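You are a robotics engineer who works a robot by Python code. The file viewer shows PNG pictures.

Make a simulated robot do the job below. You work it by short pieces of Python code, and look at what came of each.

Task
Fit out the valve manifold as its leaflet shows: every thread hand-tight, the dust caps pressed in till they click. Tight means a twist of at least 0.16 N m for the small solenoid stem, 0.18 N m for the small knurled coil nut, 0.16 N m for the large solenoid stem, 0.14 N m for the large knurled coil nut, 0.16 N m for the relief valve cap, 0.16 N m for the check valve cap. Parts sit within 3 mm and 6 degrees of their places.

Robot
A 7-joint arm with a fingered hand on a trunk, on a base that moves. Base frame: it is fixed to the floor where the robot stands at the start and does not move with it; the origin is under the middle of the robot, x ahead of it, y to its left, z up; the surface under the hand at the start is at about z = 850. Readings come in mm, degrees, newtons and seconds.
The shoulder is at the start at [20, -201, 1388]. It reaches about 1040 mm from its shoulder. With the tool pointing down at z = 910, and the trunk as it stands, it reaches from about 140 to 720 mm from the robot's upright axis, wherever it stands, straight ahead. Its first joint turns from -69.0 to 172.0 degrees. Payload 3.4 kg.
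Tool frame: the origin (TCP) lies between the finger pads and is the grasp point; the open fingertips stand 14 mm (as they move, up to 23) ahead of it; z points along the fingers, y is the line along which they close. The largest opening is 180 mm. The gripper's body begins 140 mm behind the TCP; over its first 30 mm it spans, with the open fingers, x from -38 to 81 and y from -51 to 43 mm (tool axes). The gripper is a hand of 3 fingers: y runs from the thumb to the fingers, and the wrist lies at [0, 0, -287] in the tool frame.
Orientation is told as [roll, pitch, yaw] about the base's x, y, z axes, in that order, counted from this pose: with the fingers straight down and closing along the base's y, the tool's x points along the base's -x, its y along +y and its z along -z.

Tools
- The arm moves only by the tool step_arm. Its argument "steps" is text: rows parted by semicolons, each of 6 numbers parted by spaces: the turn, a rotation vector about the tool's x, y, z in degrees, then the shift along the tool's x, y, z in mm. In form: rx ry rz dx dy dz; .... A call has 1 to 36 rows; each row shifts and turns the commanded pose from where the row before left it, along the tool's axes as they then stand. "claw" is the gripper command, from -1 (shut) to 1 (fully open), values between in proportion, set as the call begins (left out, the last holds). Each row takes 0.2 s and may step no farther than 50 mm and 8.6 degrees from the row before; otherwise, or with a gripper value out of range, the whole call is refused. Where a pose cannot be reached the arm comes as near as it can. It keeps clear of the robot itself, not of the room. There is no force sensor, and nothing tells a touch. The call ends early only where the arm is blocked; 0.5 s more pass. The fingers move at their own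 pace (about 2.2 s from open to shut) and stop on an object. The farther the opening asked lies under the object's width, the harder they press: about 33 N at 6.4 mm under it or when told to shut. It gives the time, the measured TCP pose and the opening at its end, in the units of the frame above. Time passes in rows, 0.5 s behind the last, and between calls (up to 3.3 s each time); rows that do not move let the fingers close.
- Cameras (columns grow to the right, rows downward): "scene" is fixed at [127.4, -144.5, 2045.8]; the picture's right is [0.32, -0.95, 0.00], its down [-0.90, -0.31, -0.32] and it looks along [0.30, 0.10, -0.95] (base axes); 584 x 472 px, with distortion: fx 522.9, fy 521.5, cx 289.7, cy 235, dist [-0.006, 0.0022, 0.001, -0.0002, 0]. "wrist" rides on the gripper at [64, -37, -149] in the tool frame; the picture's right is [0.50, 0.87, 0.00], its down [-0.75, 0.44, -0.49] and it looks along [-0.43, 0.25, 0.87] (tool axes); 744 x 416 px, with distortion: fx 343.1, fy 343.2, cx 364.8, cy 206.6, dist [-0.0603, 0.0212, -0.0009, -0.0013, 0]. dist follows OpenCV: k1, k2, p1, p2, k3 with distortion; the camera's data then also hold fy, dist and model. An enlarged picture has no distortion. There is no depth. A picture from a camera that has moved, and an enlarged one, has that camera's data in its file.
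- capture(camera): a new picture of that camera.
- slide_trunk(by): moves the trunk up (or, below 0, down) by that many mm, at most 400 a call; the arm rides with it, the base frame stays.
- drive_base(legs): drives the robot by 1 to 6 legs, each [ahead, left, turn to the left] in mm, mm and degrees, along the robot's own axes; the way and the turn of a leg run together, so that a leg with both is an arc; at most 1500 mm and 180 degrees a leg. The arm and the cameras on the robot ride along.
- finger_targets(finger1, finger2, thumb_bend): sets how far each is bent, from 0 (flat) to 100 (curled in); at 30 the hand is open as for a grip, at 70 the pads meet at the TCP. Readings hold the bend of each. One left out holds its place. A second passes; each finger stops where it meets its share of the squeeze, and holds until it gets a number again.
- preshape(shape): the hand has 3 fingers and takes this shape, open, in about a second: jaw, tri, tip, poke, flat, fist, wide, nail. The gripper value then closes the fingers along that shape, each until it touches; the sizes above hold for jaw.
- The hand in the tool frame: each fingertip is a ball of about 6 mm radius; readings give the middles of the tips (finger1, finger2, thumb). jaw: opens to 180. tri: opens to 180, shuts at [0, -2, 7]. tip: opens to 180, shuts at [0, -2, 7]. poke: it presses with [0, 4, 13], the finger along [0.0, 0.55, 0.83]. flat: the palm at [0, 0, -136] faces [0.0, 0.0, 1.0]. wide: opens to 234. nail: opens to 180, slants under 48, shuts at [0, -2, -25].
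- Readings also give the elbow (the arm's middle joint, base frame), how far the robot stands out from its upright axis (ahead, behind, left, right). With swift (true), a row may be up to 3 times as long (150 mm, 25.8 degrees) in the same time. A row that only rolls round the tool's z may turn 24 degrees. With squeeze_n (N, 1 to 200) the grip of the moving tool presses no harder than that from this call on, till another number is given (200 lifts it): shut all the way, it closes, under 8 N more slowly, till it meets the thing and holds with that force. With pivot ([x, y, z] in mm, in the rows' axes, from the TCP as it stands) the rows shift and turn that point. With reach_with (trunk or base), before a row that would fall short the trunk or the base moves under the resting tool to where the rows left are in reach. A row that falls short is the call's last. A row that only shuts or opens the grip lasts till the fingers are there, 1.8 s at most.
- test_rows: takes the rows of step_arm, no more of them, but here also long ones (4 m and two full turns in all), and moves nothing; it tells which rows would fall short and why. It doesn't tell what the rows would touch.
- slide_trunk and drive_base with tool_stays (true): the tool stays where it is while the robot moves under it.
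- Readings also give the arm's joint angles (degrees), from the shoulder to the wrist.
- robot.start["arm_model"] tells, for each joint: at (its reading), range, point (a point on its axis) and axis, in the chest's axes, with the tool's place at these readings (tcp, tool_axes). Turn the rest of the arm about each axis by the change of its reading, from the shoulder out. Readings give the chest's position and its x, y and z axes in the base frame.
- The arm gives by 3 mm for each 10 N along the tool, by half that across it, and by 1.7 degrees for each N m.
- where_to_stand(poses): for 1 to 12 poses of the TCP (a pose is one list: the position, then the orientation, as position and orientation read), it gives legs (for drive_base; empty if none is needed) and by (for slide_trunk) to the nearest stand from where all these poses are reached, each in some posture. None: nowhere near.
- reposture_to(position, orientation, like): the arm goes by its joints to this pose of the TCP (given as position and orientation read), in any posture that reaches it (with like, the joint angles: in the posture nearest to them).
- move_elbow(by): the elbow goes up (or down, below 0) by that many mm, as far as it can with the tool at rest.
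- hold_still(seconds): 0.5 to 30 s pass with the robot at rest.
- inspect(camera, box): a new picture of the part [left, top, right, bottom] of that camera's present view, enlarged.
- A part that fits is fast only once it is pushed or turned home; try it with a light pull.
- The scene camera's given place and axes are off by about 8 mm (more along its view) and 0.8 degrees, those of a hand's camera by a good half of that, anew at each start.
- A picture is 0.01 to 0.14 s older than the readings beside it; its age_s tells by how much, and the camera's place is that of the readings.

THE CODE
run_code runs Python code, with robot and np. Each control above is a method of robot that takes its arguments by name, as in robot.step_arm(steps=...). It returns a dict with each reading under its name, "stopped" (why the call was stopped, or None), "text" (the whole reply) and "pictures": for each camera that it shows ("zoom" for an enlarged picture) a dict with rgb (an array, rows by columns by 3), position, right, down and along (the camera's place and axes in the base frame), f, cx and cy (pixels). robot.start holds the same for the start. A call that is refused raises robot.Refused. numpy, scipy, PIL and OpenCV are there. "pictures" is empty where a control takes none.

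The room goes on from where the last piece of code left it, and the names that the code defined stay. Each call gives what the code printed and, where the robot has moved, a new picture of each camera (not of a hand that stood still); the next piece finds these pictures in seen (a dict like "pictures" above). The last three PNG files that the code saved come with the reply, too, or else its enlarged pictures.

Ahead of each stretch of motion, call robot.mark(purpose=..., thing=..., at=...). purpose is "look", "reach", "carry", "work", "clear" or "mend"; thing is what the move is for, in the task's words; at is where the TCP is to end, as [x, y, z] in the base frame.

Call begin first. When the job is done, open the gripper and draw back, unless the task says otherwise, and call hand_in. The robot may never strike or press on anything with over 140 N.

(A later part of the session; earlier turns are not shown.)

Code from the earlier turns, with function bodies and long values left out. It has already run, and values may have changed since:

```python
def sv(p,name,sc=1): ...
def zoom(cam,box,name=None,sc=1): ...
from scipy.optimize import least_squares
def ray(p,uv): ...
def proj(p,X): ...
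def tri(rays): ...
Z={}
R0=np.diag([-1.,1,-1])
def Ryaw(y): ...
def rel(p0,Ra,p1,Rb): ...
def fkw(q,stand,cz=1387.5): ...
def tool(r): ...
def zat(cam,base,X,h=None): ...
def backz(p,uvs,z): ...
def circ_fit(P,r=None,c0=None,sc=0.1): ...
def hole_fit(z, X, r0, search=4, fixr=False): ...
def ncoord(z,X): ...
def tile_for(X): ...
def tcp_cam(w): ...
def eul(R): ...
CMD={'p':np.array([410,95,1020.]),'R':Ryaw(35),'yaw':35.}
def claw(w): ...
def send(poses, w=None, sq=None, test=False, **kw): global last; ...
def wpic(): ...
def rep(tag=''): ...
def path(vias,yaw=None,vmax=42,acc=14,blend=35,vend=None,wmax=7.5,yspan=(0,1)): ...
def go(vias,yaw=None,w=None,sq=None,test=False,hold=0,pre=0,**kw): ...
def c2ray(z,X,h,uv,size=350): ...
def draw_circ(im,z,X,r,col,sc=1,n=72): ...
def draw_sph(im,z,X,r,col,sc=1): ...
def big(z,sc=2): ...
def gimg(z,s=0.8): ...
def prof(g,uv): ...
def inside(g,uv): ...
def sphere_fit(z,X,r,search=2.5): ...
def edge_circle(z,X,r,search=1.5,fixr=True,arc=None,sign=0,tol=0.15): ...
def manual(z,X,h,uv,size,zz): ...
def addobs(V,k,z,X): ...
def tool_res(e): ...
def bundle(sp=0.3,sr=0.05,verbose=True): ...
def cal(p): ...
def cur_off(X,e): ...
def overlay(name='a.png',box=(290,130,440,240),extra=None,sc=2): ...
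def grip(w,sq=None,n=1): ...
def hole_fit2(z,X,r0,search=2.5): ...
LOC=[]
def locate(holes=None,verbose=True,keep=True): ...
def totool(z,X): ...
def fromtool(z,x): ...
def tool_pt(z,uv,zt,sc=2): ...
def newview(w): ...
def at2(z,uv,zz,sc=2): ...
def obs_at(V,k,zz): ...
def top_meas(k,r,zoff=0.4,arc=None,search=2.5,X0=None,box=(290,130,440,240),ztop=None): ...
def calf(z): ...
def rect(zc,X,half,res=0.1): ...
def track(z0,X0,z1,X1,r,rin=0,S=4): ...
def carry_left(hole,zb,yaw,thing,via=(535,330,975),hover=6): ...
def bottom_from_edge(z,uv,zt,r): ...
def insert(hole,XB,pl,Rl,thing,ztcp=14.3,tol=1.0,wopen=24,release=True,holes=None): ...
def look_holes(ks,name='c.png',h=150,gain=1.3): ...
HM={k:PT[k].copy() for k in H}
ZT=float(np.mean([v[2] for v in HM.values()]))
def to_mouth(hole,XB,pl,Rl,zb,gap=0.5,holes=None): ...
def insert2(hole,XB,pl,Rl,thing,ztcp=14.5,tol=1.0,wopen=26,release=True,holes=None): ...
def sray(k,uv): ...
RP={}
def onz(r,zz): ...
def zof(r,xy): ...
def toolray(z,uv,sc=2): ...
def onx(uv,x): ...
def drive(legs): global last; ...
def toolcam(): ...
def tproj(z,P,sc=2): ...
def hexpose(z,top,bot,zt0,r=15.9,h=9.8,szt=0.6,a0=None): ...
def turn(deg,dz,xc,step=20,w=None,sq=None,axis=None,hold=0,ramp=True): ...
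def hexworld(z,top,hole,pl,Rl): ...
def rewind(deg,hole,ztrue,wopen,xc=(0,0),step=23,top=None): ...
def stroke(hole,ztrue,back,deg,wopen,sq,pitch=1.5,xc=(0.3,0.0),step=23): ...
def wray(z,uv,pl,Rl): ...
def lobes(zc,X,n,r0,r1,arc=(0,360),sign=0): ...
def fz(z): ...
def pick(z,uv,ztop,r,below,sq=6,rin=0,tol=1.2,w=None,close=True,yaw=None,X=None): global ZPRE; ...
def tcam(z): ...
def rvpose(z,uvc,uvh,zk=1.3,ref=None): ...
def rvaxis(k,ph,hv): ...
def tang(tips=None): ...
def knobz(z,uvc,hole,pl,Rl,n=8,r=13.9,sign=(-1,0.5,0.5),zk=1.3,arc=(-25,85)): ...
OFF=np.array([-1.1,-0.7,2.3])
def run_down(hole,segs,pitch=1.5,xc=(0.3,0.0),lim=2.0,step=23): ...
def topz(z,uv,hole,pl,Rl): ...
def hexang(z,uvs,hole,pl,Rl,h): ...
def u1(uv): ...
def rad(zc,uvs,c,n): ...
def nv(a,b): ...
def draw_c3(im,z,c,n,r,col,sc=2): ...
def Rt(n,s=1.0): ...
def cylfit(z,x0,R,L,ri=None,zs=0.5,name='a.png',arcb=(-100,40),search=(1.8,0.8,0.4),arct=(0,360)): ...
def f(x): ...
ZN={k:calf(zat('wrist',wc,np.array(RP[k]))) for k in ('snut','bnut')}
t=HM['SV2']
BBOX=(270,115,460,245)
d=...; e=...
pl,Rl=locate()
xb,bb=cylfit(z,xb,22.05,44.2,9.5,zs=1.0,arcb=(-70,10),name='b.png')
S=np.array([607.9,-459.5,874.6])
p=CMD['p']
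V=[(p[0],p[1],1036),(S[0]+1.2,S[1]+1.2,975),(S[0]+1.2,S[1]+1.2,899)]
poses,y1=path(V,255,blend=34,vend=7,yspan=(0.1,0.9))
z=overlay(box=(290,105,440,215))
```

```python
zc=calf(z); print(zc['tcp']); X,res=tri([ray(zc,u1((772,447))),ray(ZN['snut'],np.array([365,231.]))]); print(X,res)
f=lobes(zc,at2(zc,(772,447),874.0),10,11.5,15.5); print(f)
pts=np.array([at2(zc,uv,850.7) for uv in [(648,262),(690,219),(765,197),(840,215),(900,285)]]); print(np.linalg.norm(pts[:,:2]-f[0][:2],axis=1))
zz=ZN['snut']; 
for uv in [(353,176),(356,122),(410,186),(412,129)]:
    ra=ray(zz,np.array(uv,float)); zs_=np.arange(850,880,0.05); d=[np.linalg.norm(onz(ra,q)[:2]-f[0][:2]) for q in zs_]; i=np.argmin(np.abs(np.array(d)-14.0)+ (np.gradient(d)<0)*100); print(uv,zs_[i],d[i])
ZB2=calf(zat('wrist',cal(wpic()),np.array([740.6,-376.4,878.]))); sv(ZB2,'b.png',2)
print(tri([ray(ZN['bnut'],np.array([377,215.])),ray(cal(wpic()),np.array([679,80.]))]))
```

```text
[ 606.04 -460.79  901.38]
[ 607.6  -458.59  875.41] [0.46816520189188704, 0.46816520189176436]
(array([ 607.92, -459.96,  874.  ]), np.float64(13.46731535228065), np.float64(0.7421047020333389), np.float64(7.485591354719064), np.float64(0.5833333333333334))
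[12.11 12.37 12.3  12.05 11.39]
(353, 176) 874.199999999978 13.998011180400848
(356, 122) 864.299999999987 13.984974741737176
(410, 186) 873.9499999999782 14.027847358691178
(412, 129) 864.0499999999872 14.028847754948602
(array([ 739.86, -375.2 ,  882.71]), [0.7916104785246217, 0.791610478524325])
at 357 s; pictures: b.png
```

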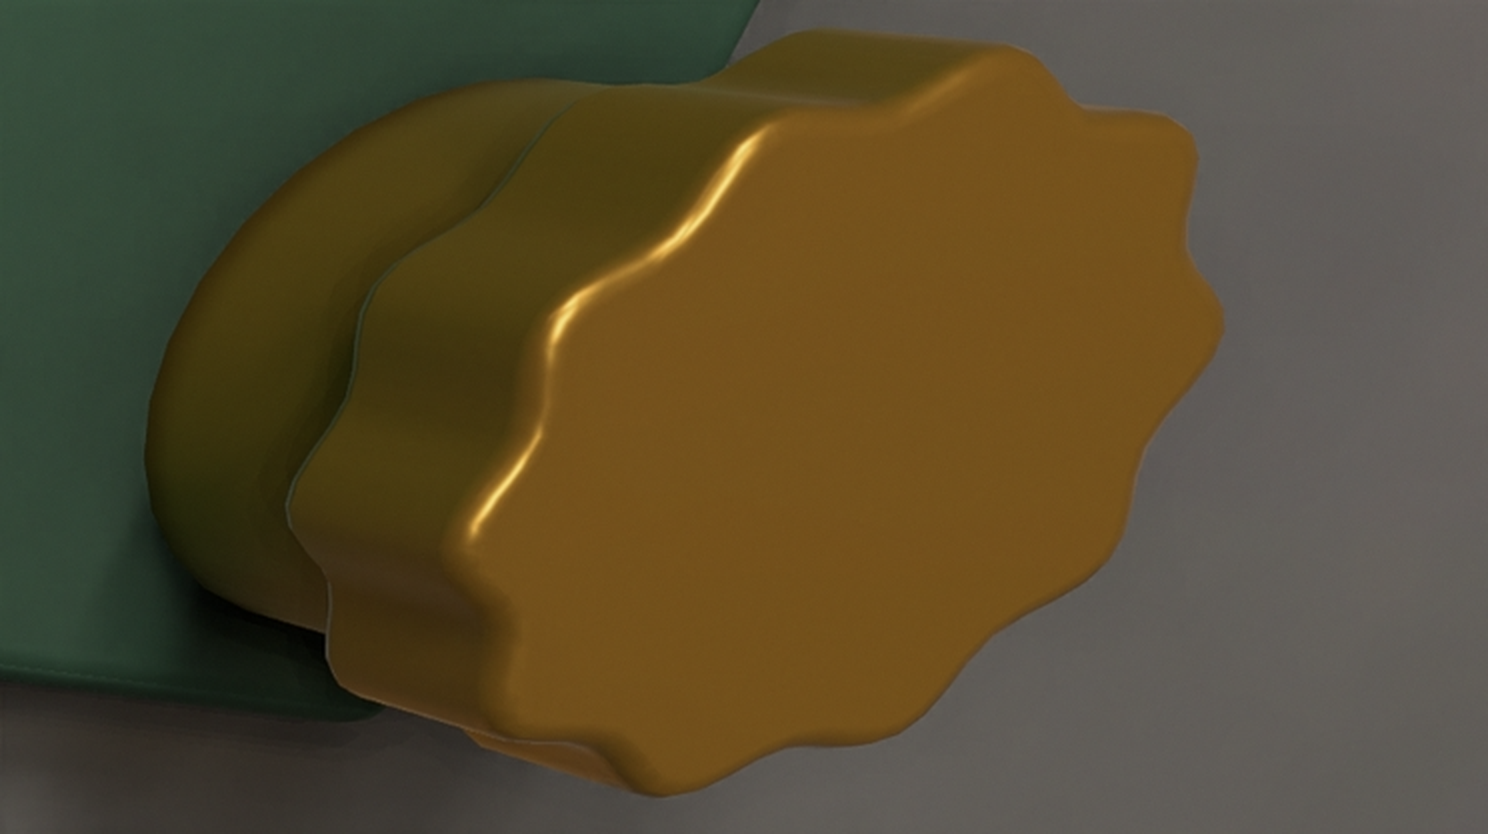

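```python
OFF0=OFF.copy(); OFF[:]=[-2.0,-1.7,2.0]
z,zt=pick(z,None,874.2,13.6,5.0,sq=7,w=40,X=np.array([607.95,-459.85,874.2]),tol=1.3)
OFF[:]=OFF0; print(zt)
```

```text
top [ 607.95 -459.85  874.2 ] move [  1.91   0.94 -25.35] dev [-1.06 -0.79  0.55]
offset [ 0.79 -1.16 -1.86] score 0.98
offset [-0.06  0.05 -1.6 ] score 0.99
 t 360.2 cmd [ 611.15 -458.75  873.92] dev [-2.81 -0.87  1.56] rot [ 0.08 -0.23 -0.08] read [-3.45 -1.05  1.78] 
   w 27.0 tips [[16.2, 9.0, 7.3], [-17.3, 8.5, 6.3], [0.1, -17.9, 7.5]] q [56.2, 75.3, -81.0, 79.1, -94.4, 64.7, -152.5] yaw 255
1.5967159357281844
at 360 s; pictures: scene, wrist, b.png, a.png
```

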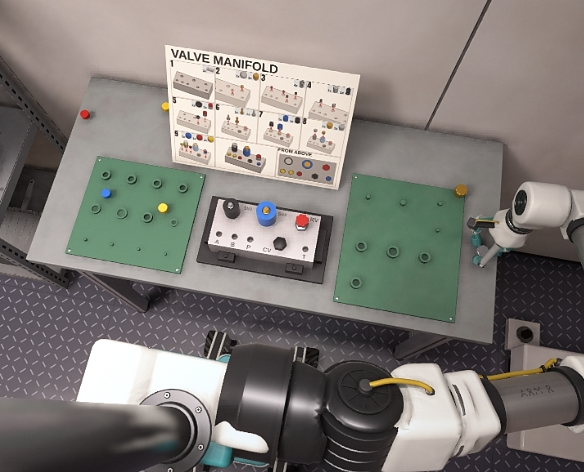

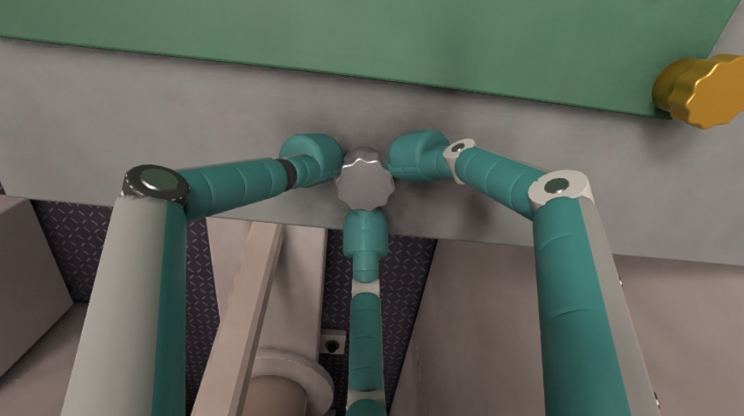

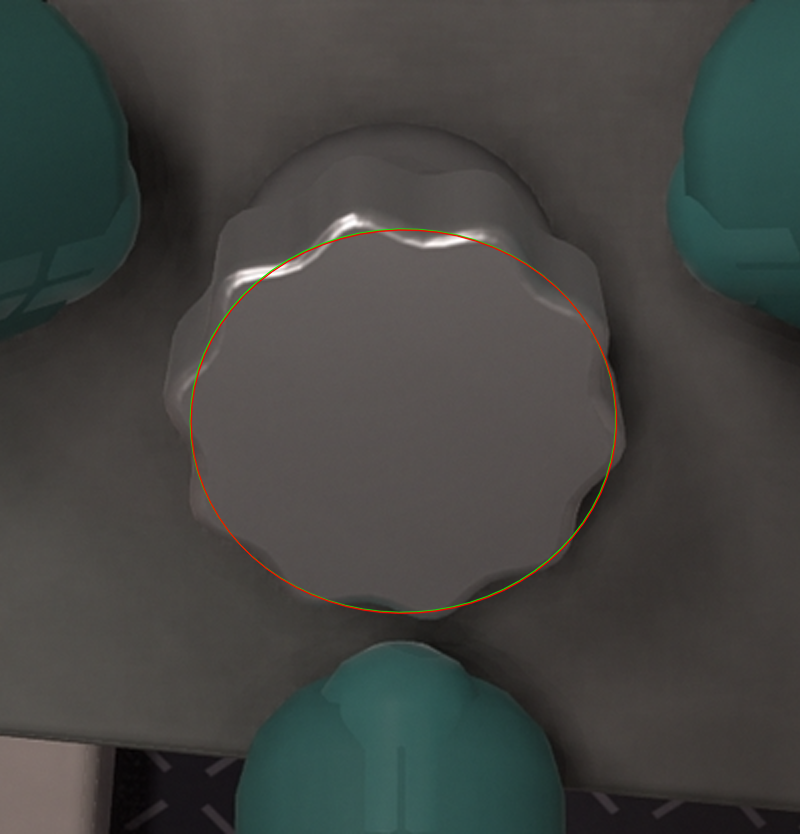

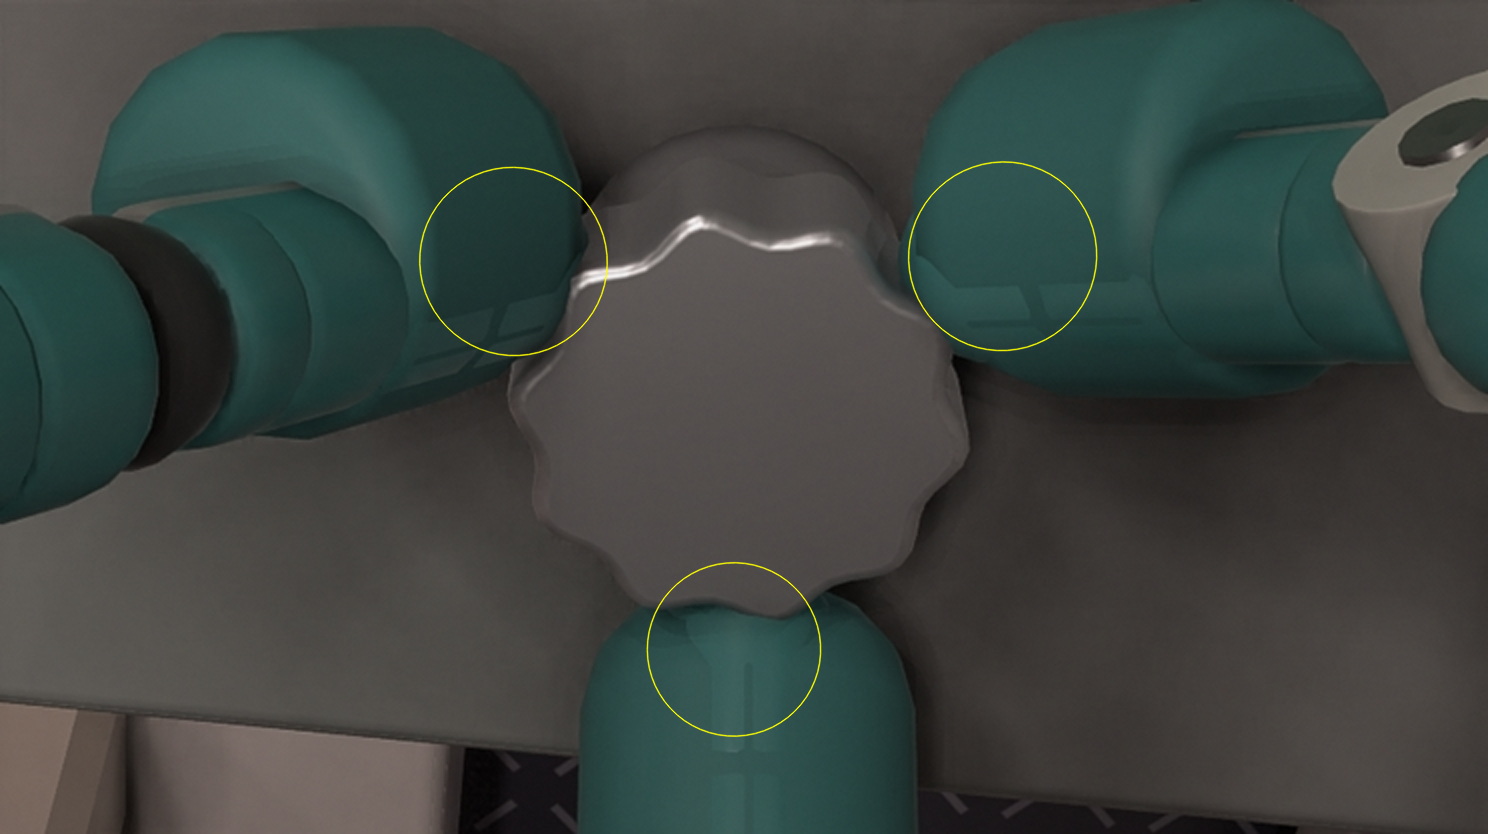

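```python
t=HM['SV1']; p=CMD['p'].copy(); OFF[:]=[-1.2,-0.9,2.0]
robot.mark(purpose='carry',thing='small knurled coil nut',at=[float(t[0]),float(t[1]),ZT+76])
tt=t-OFF-Ryaw(334)@np.array([-0.3,-0.5,0])
V=[(p[0],p[1],945),(535,-90,1030),(tt[0],tt[1],1034),(tt[0],tt[1],ZT+57+5+25.1-OFF[2])]
print(go(V,334,test=True,blend=45,acc=10,vend=7))
go(V,334,sq=10,blend=45,acc=10,vend=7); rep(); pl,Rl=locate(); print(pl-t)
z=overlay()
```

```text
every row is in reach
fingertips at the last pose, as now bent (base frame): [[481.0, 131.0, 1003.0], [510.0, 116.0, 1003.0], [483.0, 98.0, 1003.0]]
 t 365.0 cmd [ 491.97  116.94 1007.78] dev [-1.77 -1.85  3.96] rot [ 0.08  0.05 -0.05] read [-0.97 -1.94  4.32] 
   w 27.5 tips [[16.2, 9.0, 7.3], [-15.5, 10.4, 6.9], [0.1, -18.3, 6.0]] q [74.1, 17.0, -84.0, 97.9, -105.3, 93.2, -155.9] yaw 334
locate {'A': 90, 'P': 90, 'B': 90, 'T': 81} corr [ 0.78  0.34 -0.05  0.04 -0.01 -0.04] sd [0.16 0.13 0.29] cost 0.6 
   true-cmd [-0.99 -1.51  3.91] rot [ 0.12  0.05 -0.1 ]
[ 0.16 -0.03 89.01]
at 365 s; pictures: scene, wrist, a.png
```

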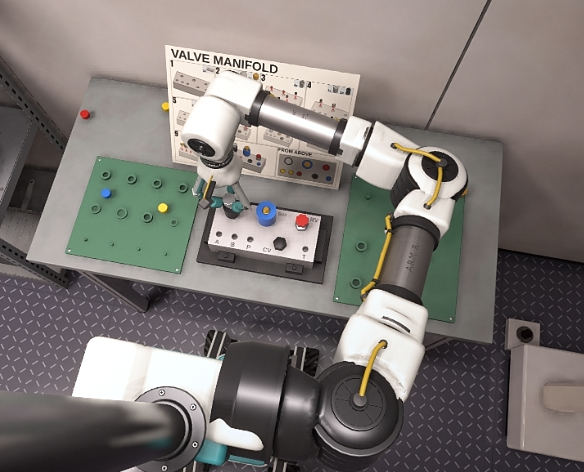

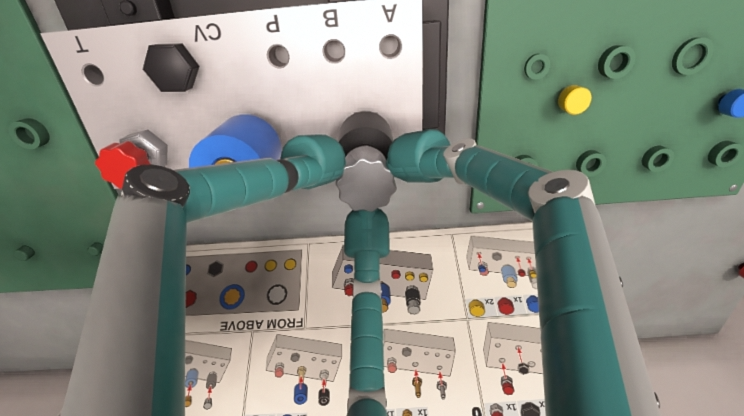

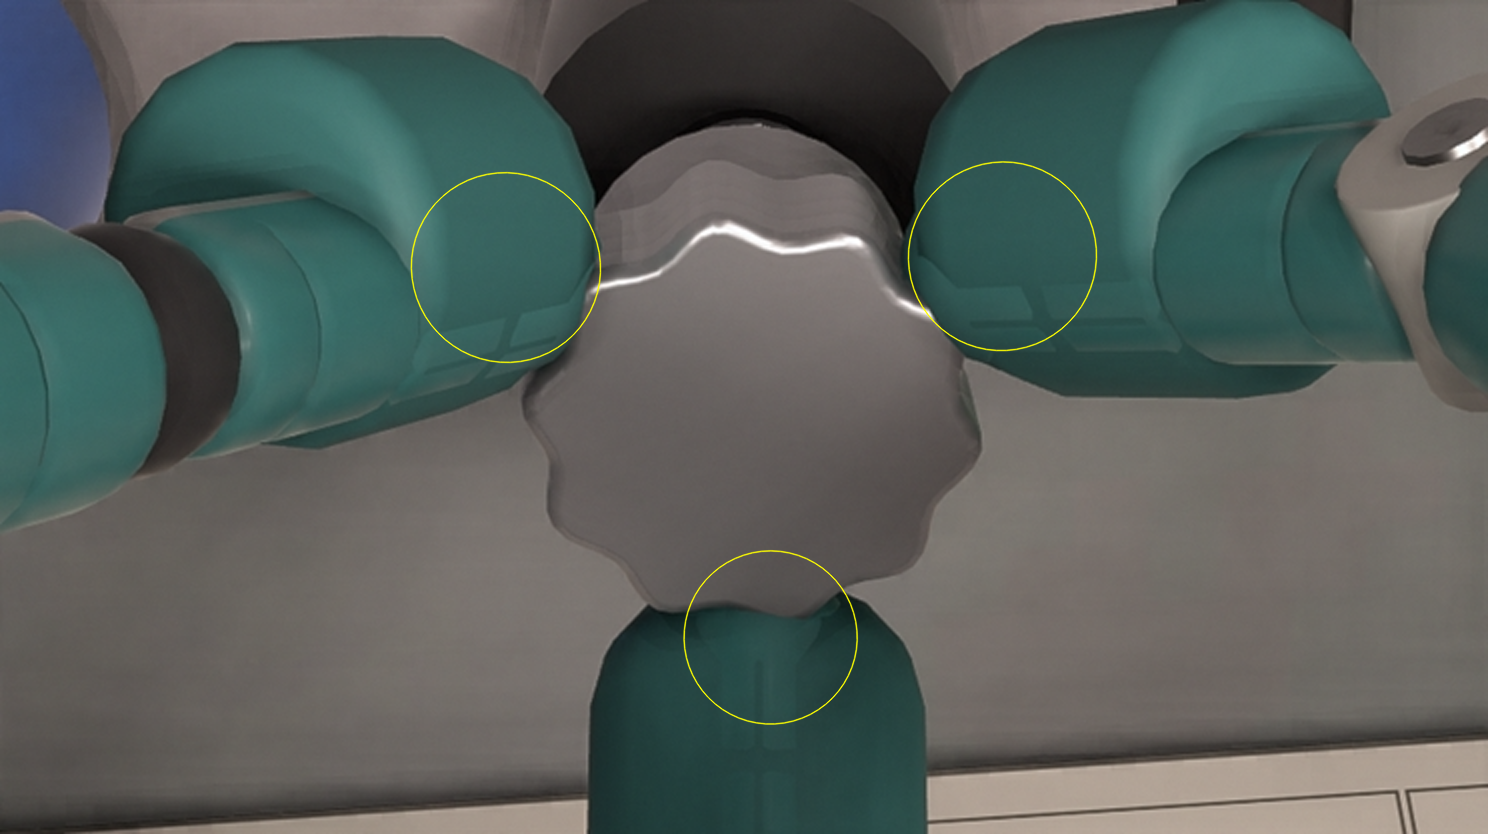

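```python
def nutpose(z,uvc,zt,rs=None,H=23.5,r=13.45):
    q=tcam(z); f=lobes(q,at2(q,uvc,-zt),10,r-1.8,r+1.8,arc=(-150,150) if False else (0,360)); f=lobes(q,f[0],10,r-1.3,r+1.3); T=R0@f[0]
    g=gimg(z); pts=[]; rr=np.arange(10.5,14,0.03); C=f[0]+[0,0,-H]
    for a in np.radians(np.arange(210-42,210+43,3)):
        P=C+np.c_[rr*np.cos(a),rr*np.sin(a),0*rr]; G=np.linalg.norm(np.gradient(np.log(prof(g,proj(q,P))+15),axis=0),axis=1); pts.append(P[np.argmax(G),:2])
    pts=np.array(pts); d=np.linalg.norm(pts-C[:2],axis=1); B=None
    if rs:
        s=least_squares(lambda x:np.linalg.norm(pts-x,axis=1)-rs,C[:2],loss='cauchy',f_scale=0.1); B=R0@np.r_[s.x,C[2]]
    print('top',T,'r %.2f amp %.2f phase %.1f fit %.2f'%f[1:],'skirt r',np.round(np.percentile(d,[20,50,80]),2),'bottom',B); return T,B
nutpose(ZPRE,(753,420),1.6)
T,B=nutpose(z,(755,422),1.6,rs=12.1)
```

```text
top [-0.18 -0.12  1.6 ] r 13.39 amp 0.73 phase 4.7 fit 0.58 skirt r [12.   12.12 12.37] bottom None
top [-0.16 -0.09  1.6 ] r 13.87 amp 0.73 phase 4.8 fit 0.54 skirt r [12.04 12.39 12.45] bottom [-0.23 -0.54 25.1 ]
at 365 s; pictures: none, as the robot has not moved
```

```python
XB=np.array([-0.1,-0.35,25.1])
pl,Rl,e=to_mouth('SV1',XB,pl,Rl,25.1+57,gap=0.3)
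if np.hypot(*e[:2])<1.5:
    p=CMD['p'].copy(); R_=CMD['R']; d=-0.75*e[:2]; dz=(57-6.2)-e[2]
    send([(p+np.r_[d,dz*f],R_) for f in (0.06,0.25,0.55,0.82,1.0)])
    pl,Rl=locate(); print('after',pl+Rl@XB-HM['SV1'])
rep(); z=overlay()
```

```text
move [-0.32 -0.04 -6.61]
locate {'A': 90, 'P': 90, 'B': 90, 'T': 82} corr [ 0.14 -0.66  0.86 -0.02  0.   -0.02] sd [0.14 0.11 0.27] cost 0.6 
   true-cmd [-1.05 -1.77  2.23] rot [ 0.18 -0.01  0.  ]
err [-0.28 -0.62 55.62]
locate {'A': 90, 'P': 90, 'B': 90, 'T': 82} corr [ 0.81  0.95  0.43  0.02 -0.   -0.01] sd [0.14 0.11 0.27] cost 1.0 
   true-cmd [-1.34 -1.58  3.98] rot [0.2 0.  0. ]
after [-0.37  0.05 52.55]
 t 367.9 cmd [491.86 117.36 996.36] dev [-2.15 -2.53  3.55] rot [0.18 0.01 0.01] read [-0.76 -1.26  4.34] 
   w 27.8 tips [[15.2, 8.6, 6.7], [-15.5, 10.4, 6.9], [0.1, -18.3, 6.0]] q [73.3, 16.9, -84.7, 97.5, -106.2, 92.3, -156.2] yaw 334
at 368 s; pictures: scene, wrist, a.png
```

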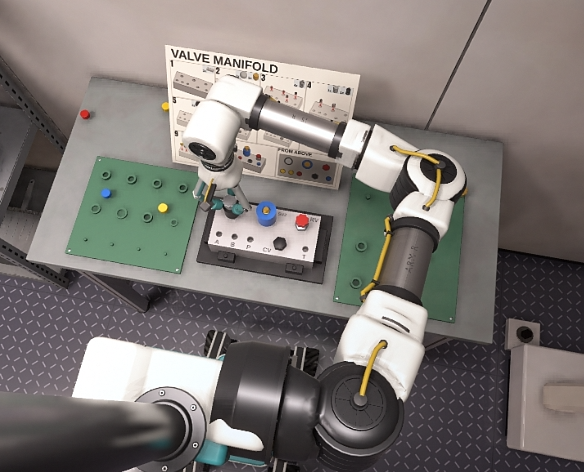

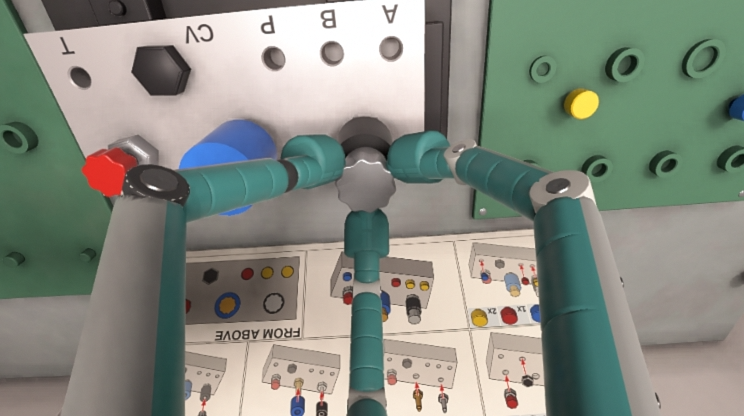

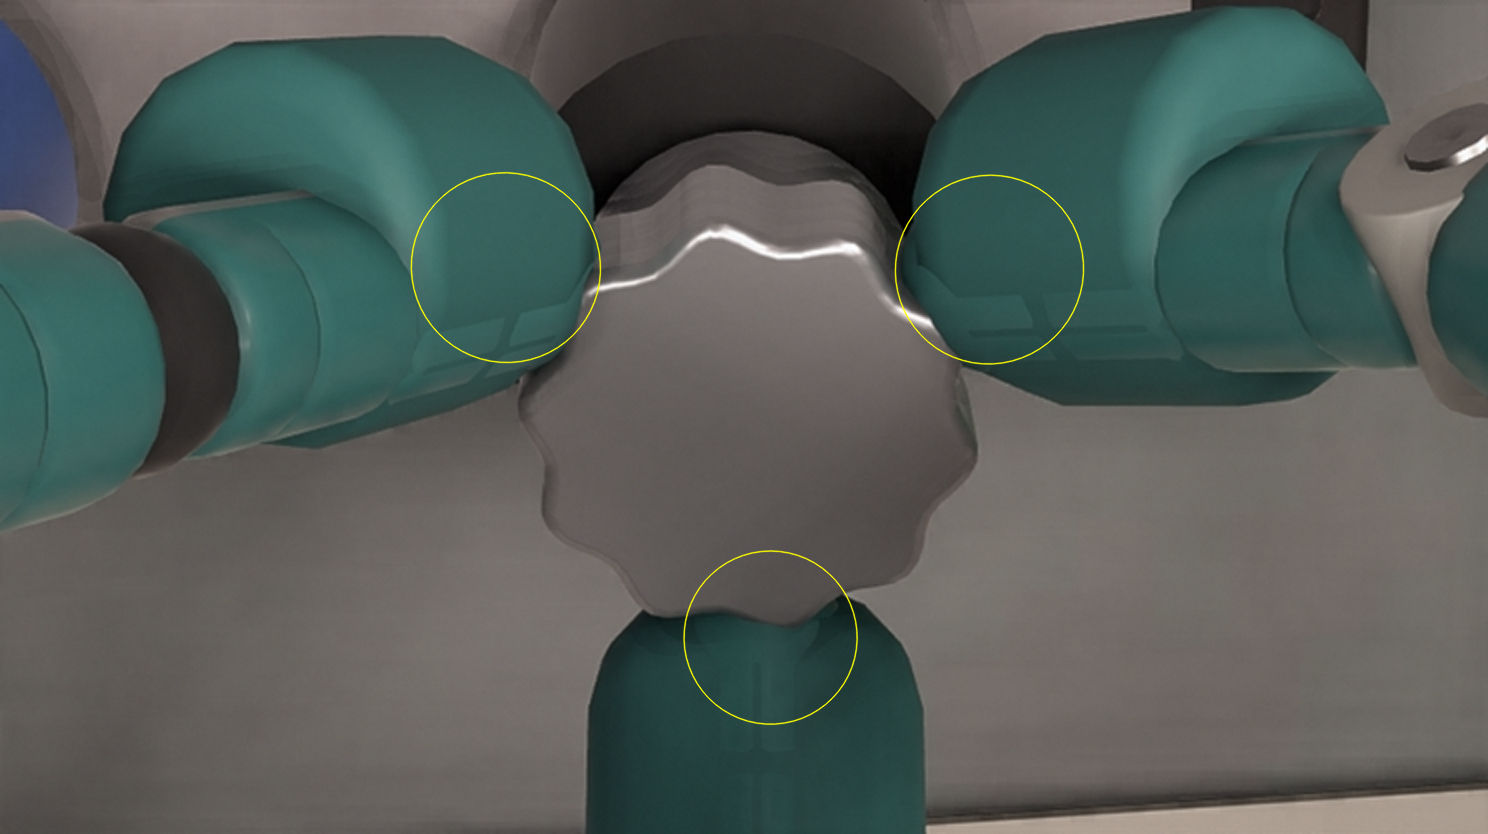

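```python
hexworld(z,[(717,230),(785,624),(519,405),(977,455)],'SV1',pl,Rl)
OFF[:]=[-1.2,-1.3,2.4]
robot.mark(purpose='work',thing='small knurled coil nut',at=[490.8,115.5,999.0])
turn(326,-1.8,np.array([-0.4,-0.1]),step=23,axis=HM['SV1']-OFF)
pl,Rl=locate(); print('tcp',pl-HM['SV1']); rep(); print(tang()); z=overlay()
```

```text
edge above top 69.95 lateral 3.00 r 15.08 angle 20.1
locate {'A': 90, 'P': 84, 'B': 90} corr [-0.16  0.52 -0.36  0.01 -0.    0.02] sd [0.14 0.15 0.31] cost 0.4 
   true-cmd [-0.89 -0.87  4.45] rot [ 0.05 -0.13 -0.13]
tcp [-0.1   0.47 76.33]
 t 371.7 cmd [491.61 116.81 994.56] dev [-0.72 -1.39  4.81] rot [ 0.04 -0.13 -0.16] read [ 0.29 -1.21  4.44] 
   w 27.2 tips [[15.6, 9.9, 6.8], [-14.8, 10.1, 7.2], [0.0, -19.2, 6.6]] q [60.3, 14.8, -69.0, 98.3, -117.9, 105.1, 164.7] yaw 8
[-0.773651497465945, 1.3468565782228312]
at 372 s; pictures: scene, wrist, a.png
```

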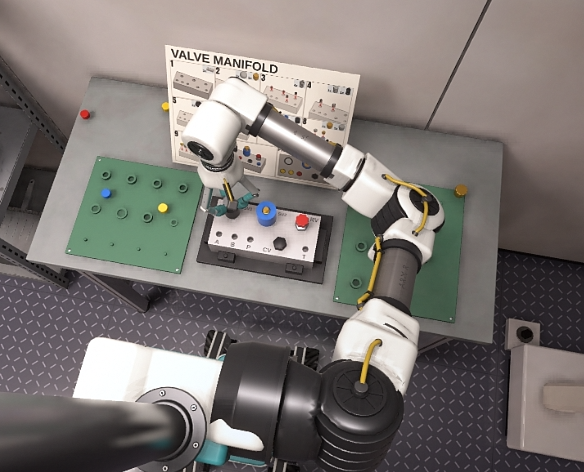

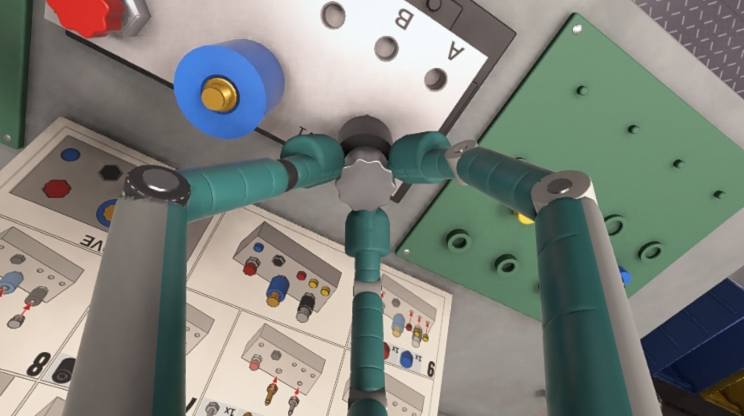

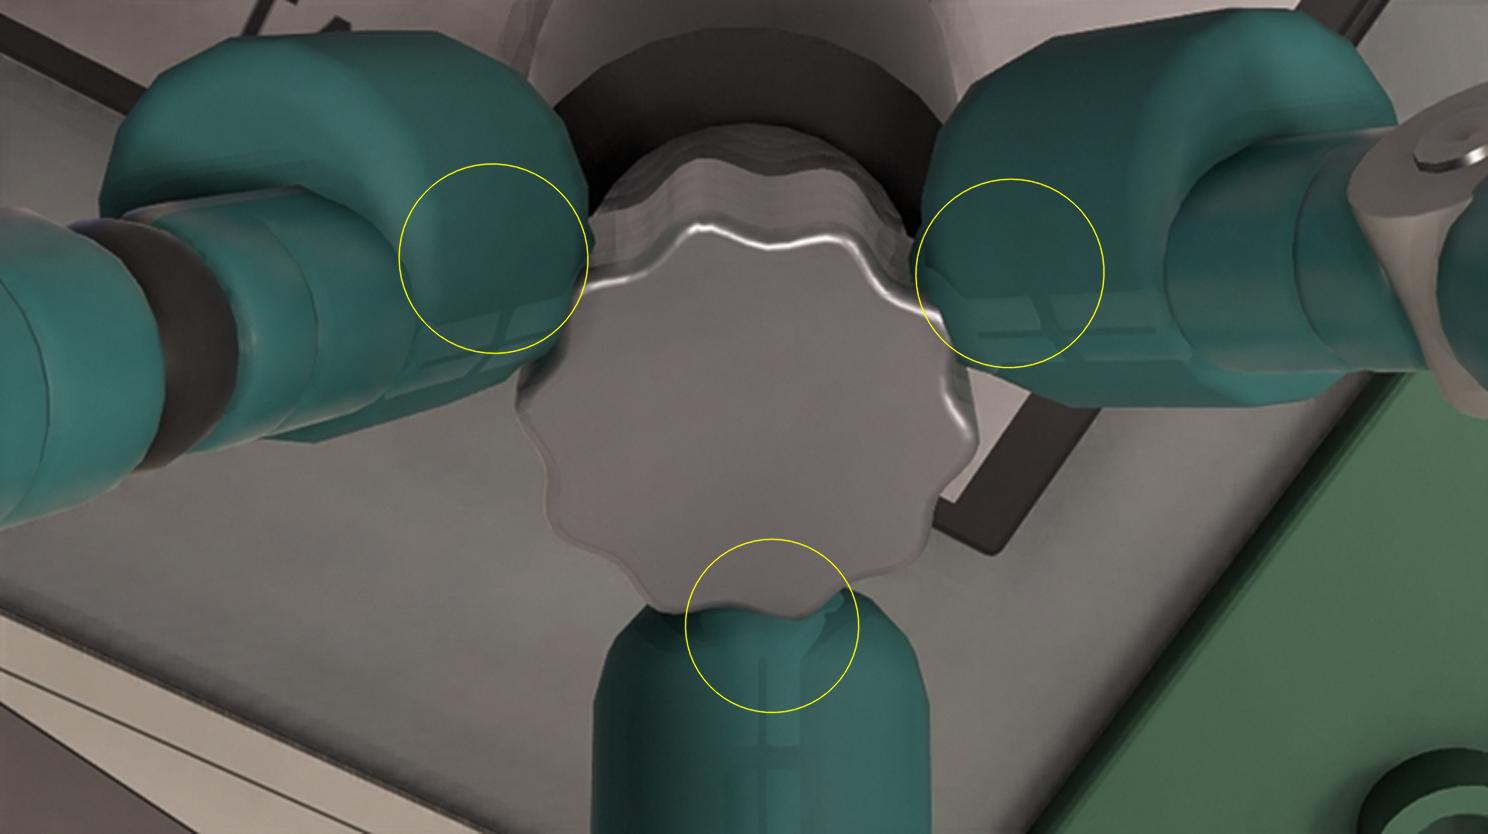

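```python
def ptsz(z,uvs,hole,pl,Rl,n=10):
    rs=[wray(z,uv,pl,Rl) for uv in uvs]; zs=np.arange(ZT,ZT+110,0.05)
    pts=lambda q: np.array([onz(r,q) for r in rs])
    zz=zs[np.argmin([np.linalg.norm(pts(q).mean(0)[:2]-HM[hole][:2]) for q in zs])]; P=pts(zz); c=P.mean(0)
    a=np.angle(np.mean(np.exp(1j*n*np.arctan2((P-c)[:,1],(P-c)[:,0]))))/n
    print('edge above top %.2f lateral %.2f r %.2f phase %.1f'%(zz-ZT,np.linalg.norm(c[:2]-HM[hole][:2]),np.linalg.norm(P-c,axis=1).mean(),np.degrees(a)%(360/n))); return zz-ZT
ptsz(z,[(701,223),(795,618),(516,404),(978,441)],'SV1',pl,Rl)
print(len(LOC))
```

```text
edge above top 74.70 lateral 0.14 r 14.59 phase 14.5
61
at 372 s; pictures: none, as the robot has not moved
```

```python
OFF[:]=[-1.1,-1.1,2.7]; xc=(-0.2,0.0)
rewind(324,'SV1',76.9,38,xc=xc); grip(0,11); print(tang())
hit=run_down('SV1',[324],xc=xc,lim=1.8)
pl,Rl=locate(); print('tcp',pl-HM['SV1']); rep(); z=overlay()
```

```text
[0.26916882556160626, -1.202181527453826]
turned 324 yaw 8 tang [ 0.27 -0.41] w 27.7 tipz [6.8, 6.2, 5.4] yawerr -0.37
locate {'A': 90, 'P': 90, 'B': 90} corr [ 0.11 -0.21  0.42 -0.    0.    0.11] sd [0.14 0.15 0.32] cost 0.9 
   true-cmd [-1.02 -1.12  1.78] rot [ 0.24  0.21 -0.26]
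tcp [-0.12 -0.05 74.63]
 t 381.2 cmd [491.72 116.54 995.53] dev [-1.13 -0.91  1.36] rot [ 0.25  0.2  -0.37] read [-1.32 -1.94  1.67] 
   w 27.7 tips [[16.3, 9.1, 6.8], [-16.4, 9.0, 6.2], [0.5, -18.7, 5.4]] q [60.2, 15.2, -69.2, 98.3, -117.7, 104.5, 164.7] yaw 8
at 381 s; pictures: scene, wrist, a.png
```

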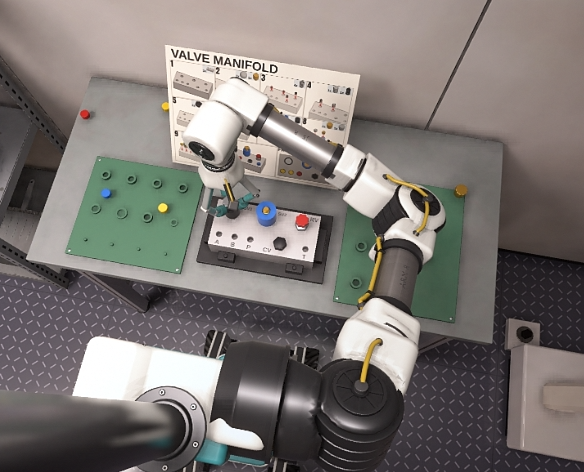

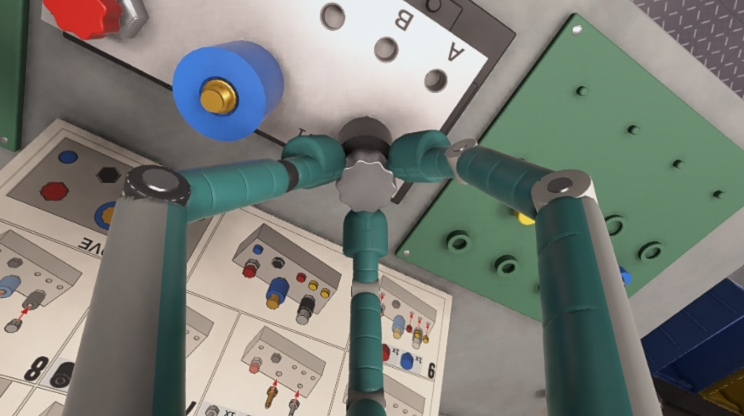

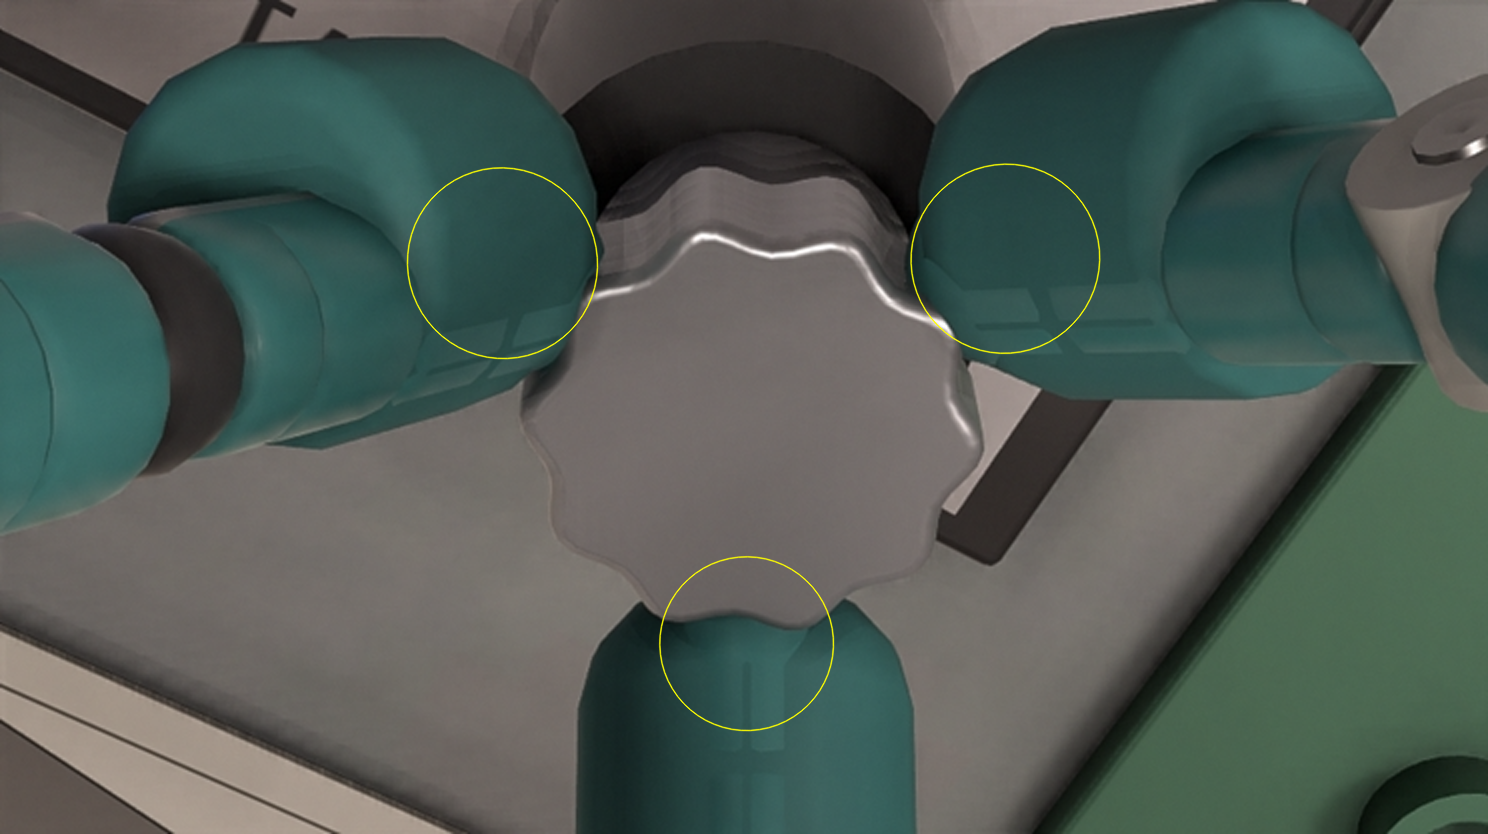

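```python
ptsz(z,[(704,232),(802,629),(521,414),(984,447)],'SV1',pl,Rl)
rewind(324,'SV1',75.7,38,xc=xc); grip(0,13); print(tang())
hit=run_down('SV1',[232,46,46],xc=xc,lim=1.8)
if not hit:
    pl,Rl=locate(); print('tcp',pl-HM['SV1'])
    rewind(324,'SV1',74.3,38,xc=xc); grip(0,20); print(tang())
    hit=run_down('SV1',[66]+[23]*8,xc=xc,lim=1.8,pitch=1.2)
pl,Rl=locate(); print('tcp',pl-HM['SV1']); rep(); z=overlay()
```

```text
edge above top 73.65 lateral 0.09 r 14.63 phase 14.8
[0.49237390631849287, 0.004036255195281058]
turned 232 yaw 100 tang [-0.81  1.01] w 27.5 tipz [6.8, 6.6, 6.9] yawerr 0.20
turned 46 yaw 54 tang [0.52 0.8 ] w 27.5 tipz [7.6, 7.4, 6.9] yawerr -0.26
turned 46 yaw 8 tang [ 0.52 -0.02] w 27.9 tipz [7.6, 6.9, 6.9] yawerr -0.27
locate {'A': 90, 'P': 90, 'B': 90} corr [-0.62 -0.64  0.46 -0.01  0.01  0.1 ] sd [0.14 0.15 0.32] cost 1.1 
   true-cmd [-1.08 -0.75  2.14] rot [-0.11 -0.07 -0.17]
tcp [-0.18  0.32 73.79]
[0.01916882556160715, -0.24596374480471894]
turned 66 yaw 266 tang [0.02 0.06] w 24.8 tipz [6.9, 6.5, 7.3] yawerr -0.00
turned 23 yaw 243 tang [0.02 0.06] w 24.8 tipz [6.9, 6.5, 7.3] yawerr -0.13
turned 23 yaw 220 tang [0.02 0.06] w 24.8 tipz [6.9, 6.5, 7.3] yawerr 0.01
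turned 23 yaw 197 tang [1.19 1.05] w 24.7 tipz [7.3, 5.3, 7.3] yawerr 0.10
turned 23 yaw 174 tang [3.89 4.45] w 25.2 tipz [6.3, 5.9, 6.4] yawerr 0.25
locate {'A': 90, 'P': 90} corr [-0.86 -0.64  1.56  0.01  0.02  0.04] sd [0.22 0.18 0.33] cost 1.5 
   true-cmd [-2.18 -0.96  1.98] rot [0.16 0.06 0.29]
tcp [-0.88  0.12 73.05]
 t 403.7 cmd [492.12 116.54 993.75] dev [-1.32 -0.32  0.42] rot [0.16 0.04 0.25] read [-0.72  0.06  2.55] 
   w 25.2 tips [[18.0, 5.9, 6.3], [-13.1, 12.7, 5.9], [0.4, -18.0, 6.4]] q [75.0, 17.1, -87.2, 97.3, -104.6, 90.1, 3.9] yaw 174
at 404 s; pictures: scene, wrist, a.png
```

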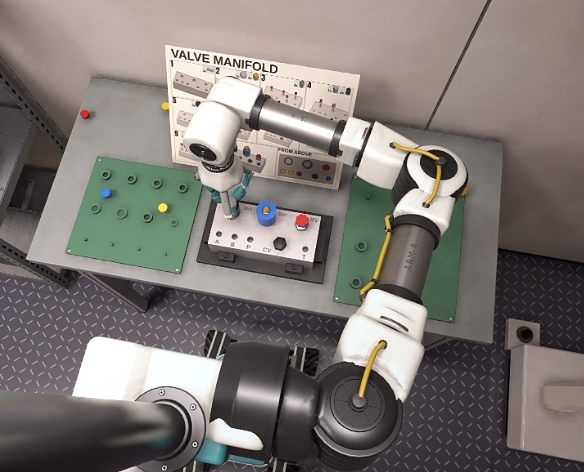

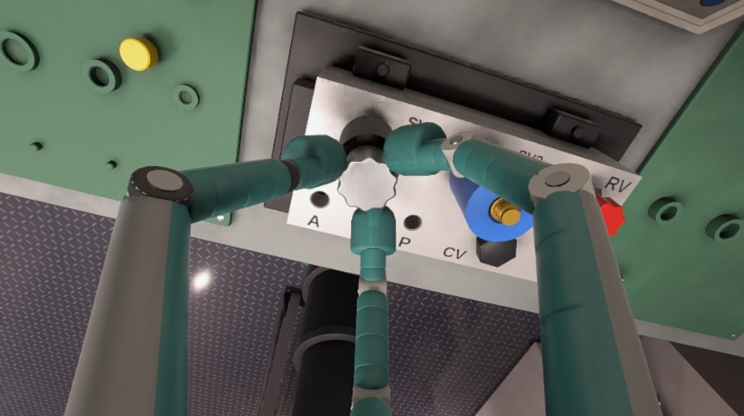

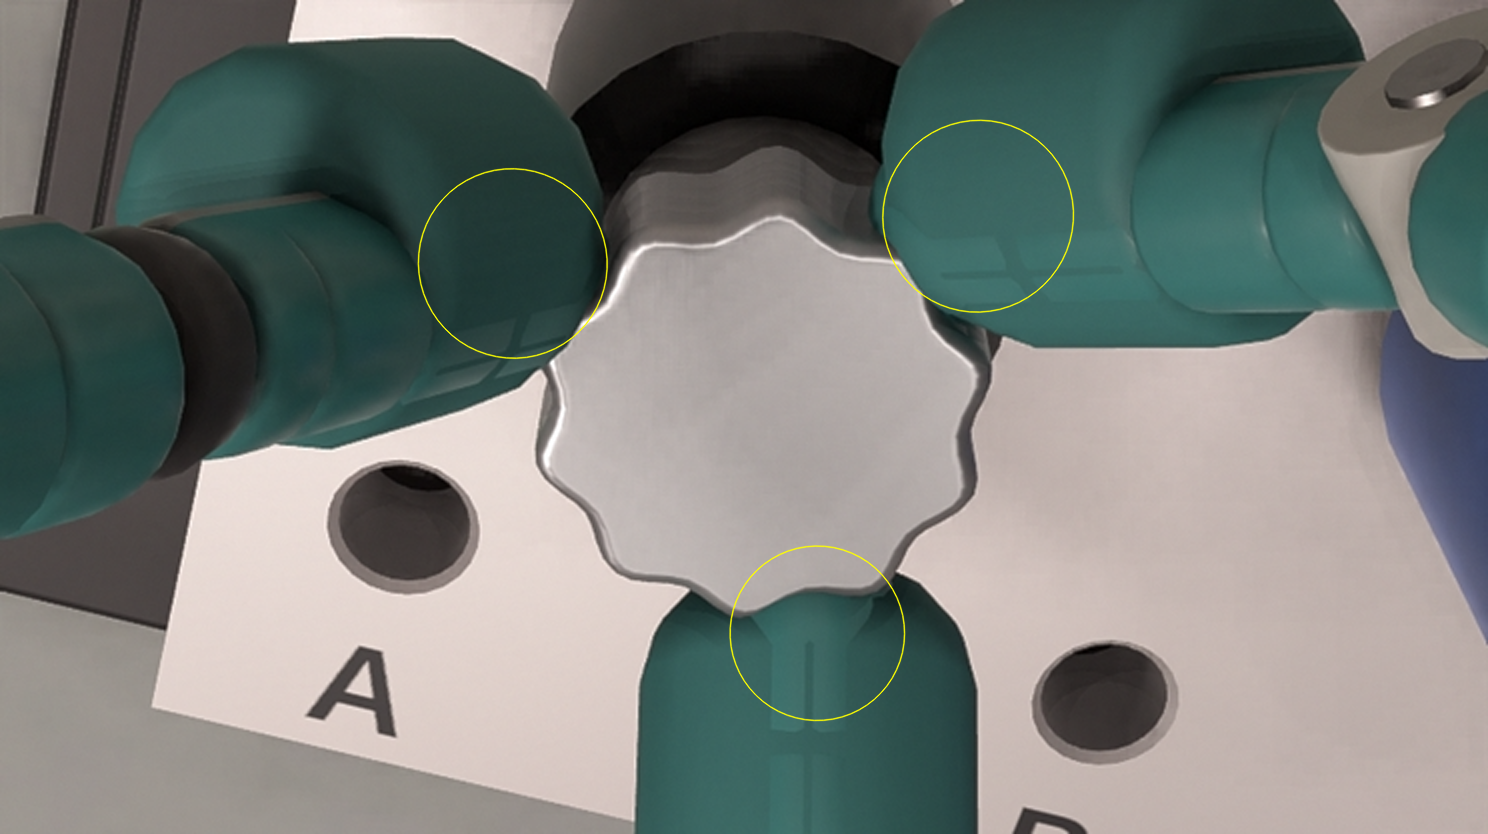

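```python
ptsz(z,[(778,214),(744,616),(537,462),(991,375)],'SV1',pl,Rl)
hit=run_down('SV1',[18],xc=xc,pitch=0)
pl,Rl=locate(); print('tcp',pl-HM['SV1']); rep(); z=overlay(); YT=eul(Rl)[2]
```

```text
edge above top 71.90 lateral 0.00 r 14.50 phase 19.4
turned 18 yaw 156 tang [5.9  5.48] w 24.7 tipz [6.1, 5.9, 6.4] yawerr 0.49
locate {'A': 74, 'P': 90, 'T': 60} corr [ 0.38 -0.28 -0.27  0.02 -0.    0.07] sd [0.2  0.14 0.26] cost 0.4 
   true-cmd [-1.32 -1.36  1.8 ] rot [0.43 0.13 0.56]
tcp [-0.04 -0.34 72.87]
 t 404.5 cmd [492.1  116.48 993.75] dev [-1.7  -1.09  2.07] rot [0.4  0.14 0.49] read [-0.3  -1.78  2.85] 
   w 24.7 tips [[17.0, 3.0, 6.1], [-11.9, 13.2, 5.9], [0.4, -18.0, 6.4]] q [73.9, 17.3, -85.8, 97.4, -105.5, 91.0, 21.1] yaw 156
at 404 s; pictures: scene, wrist, a.png
```

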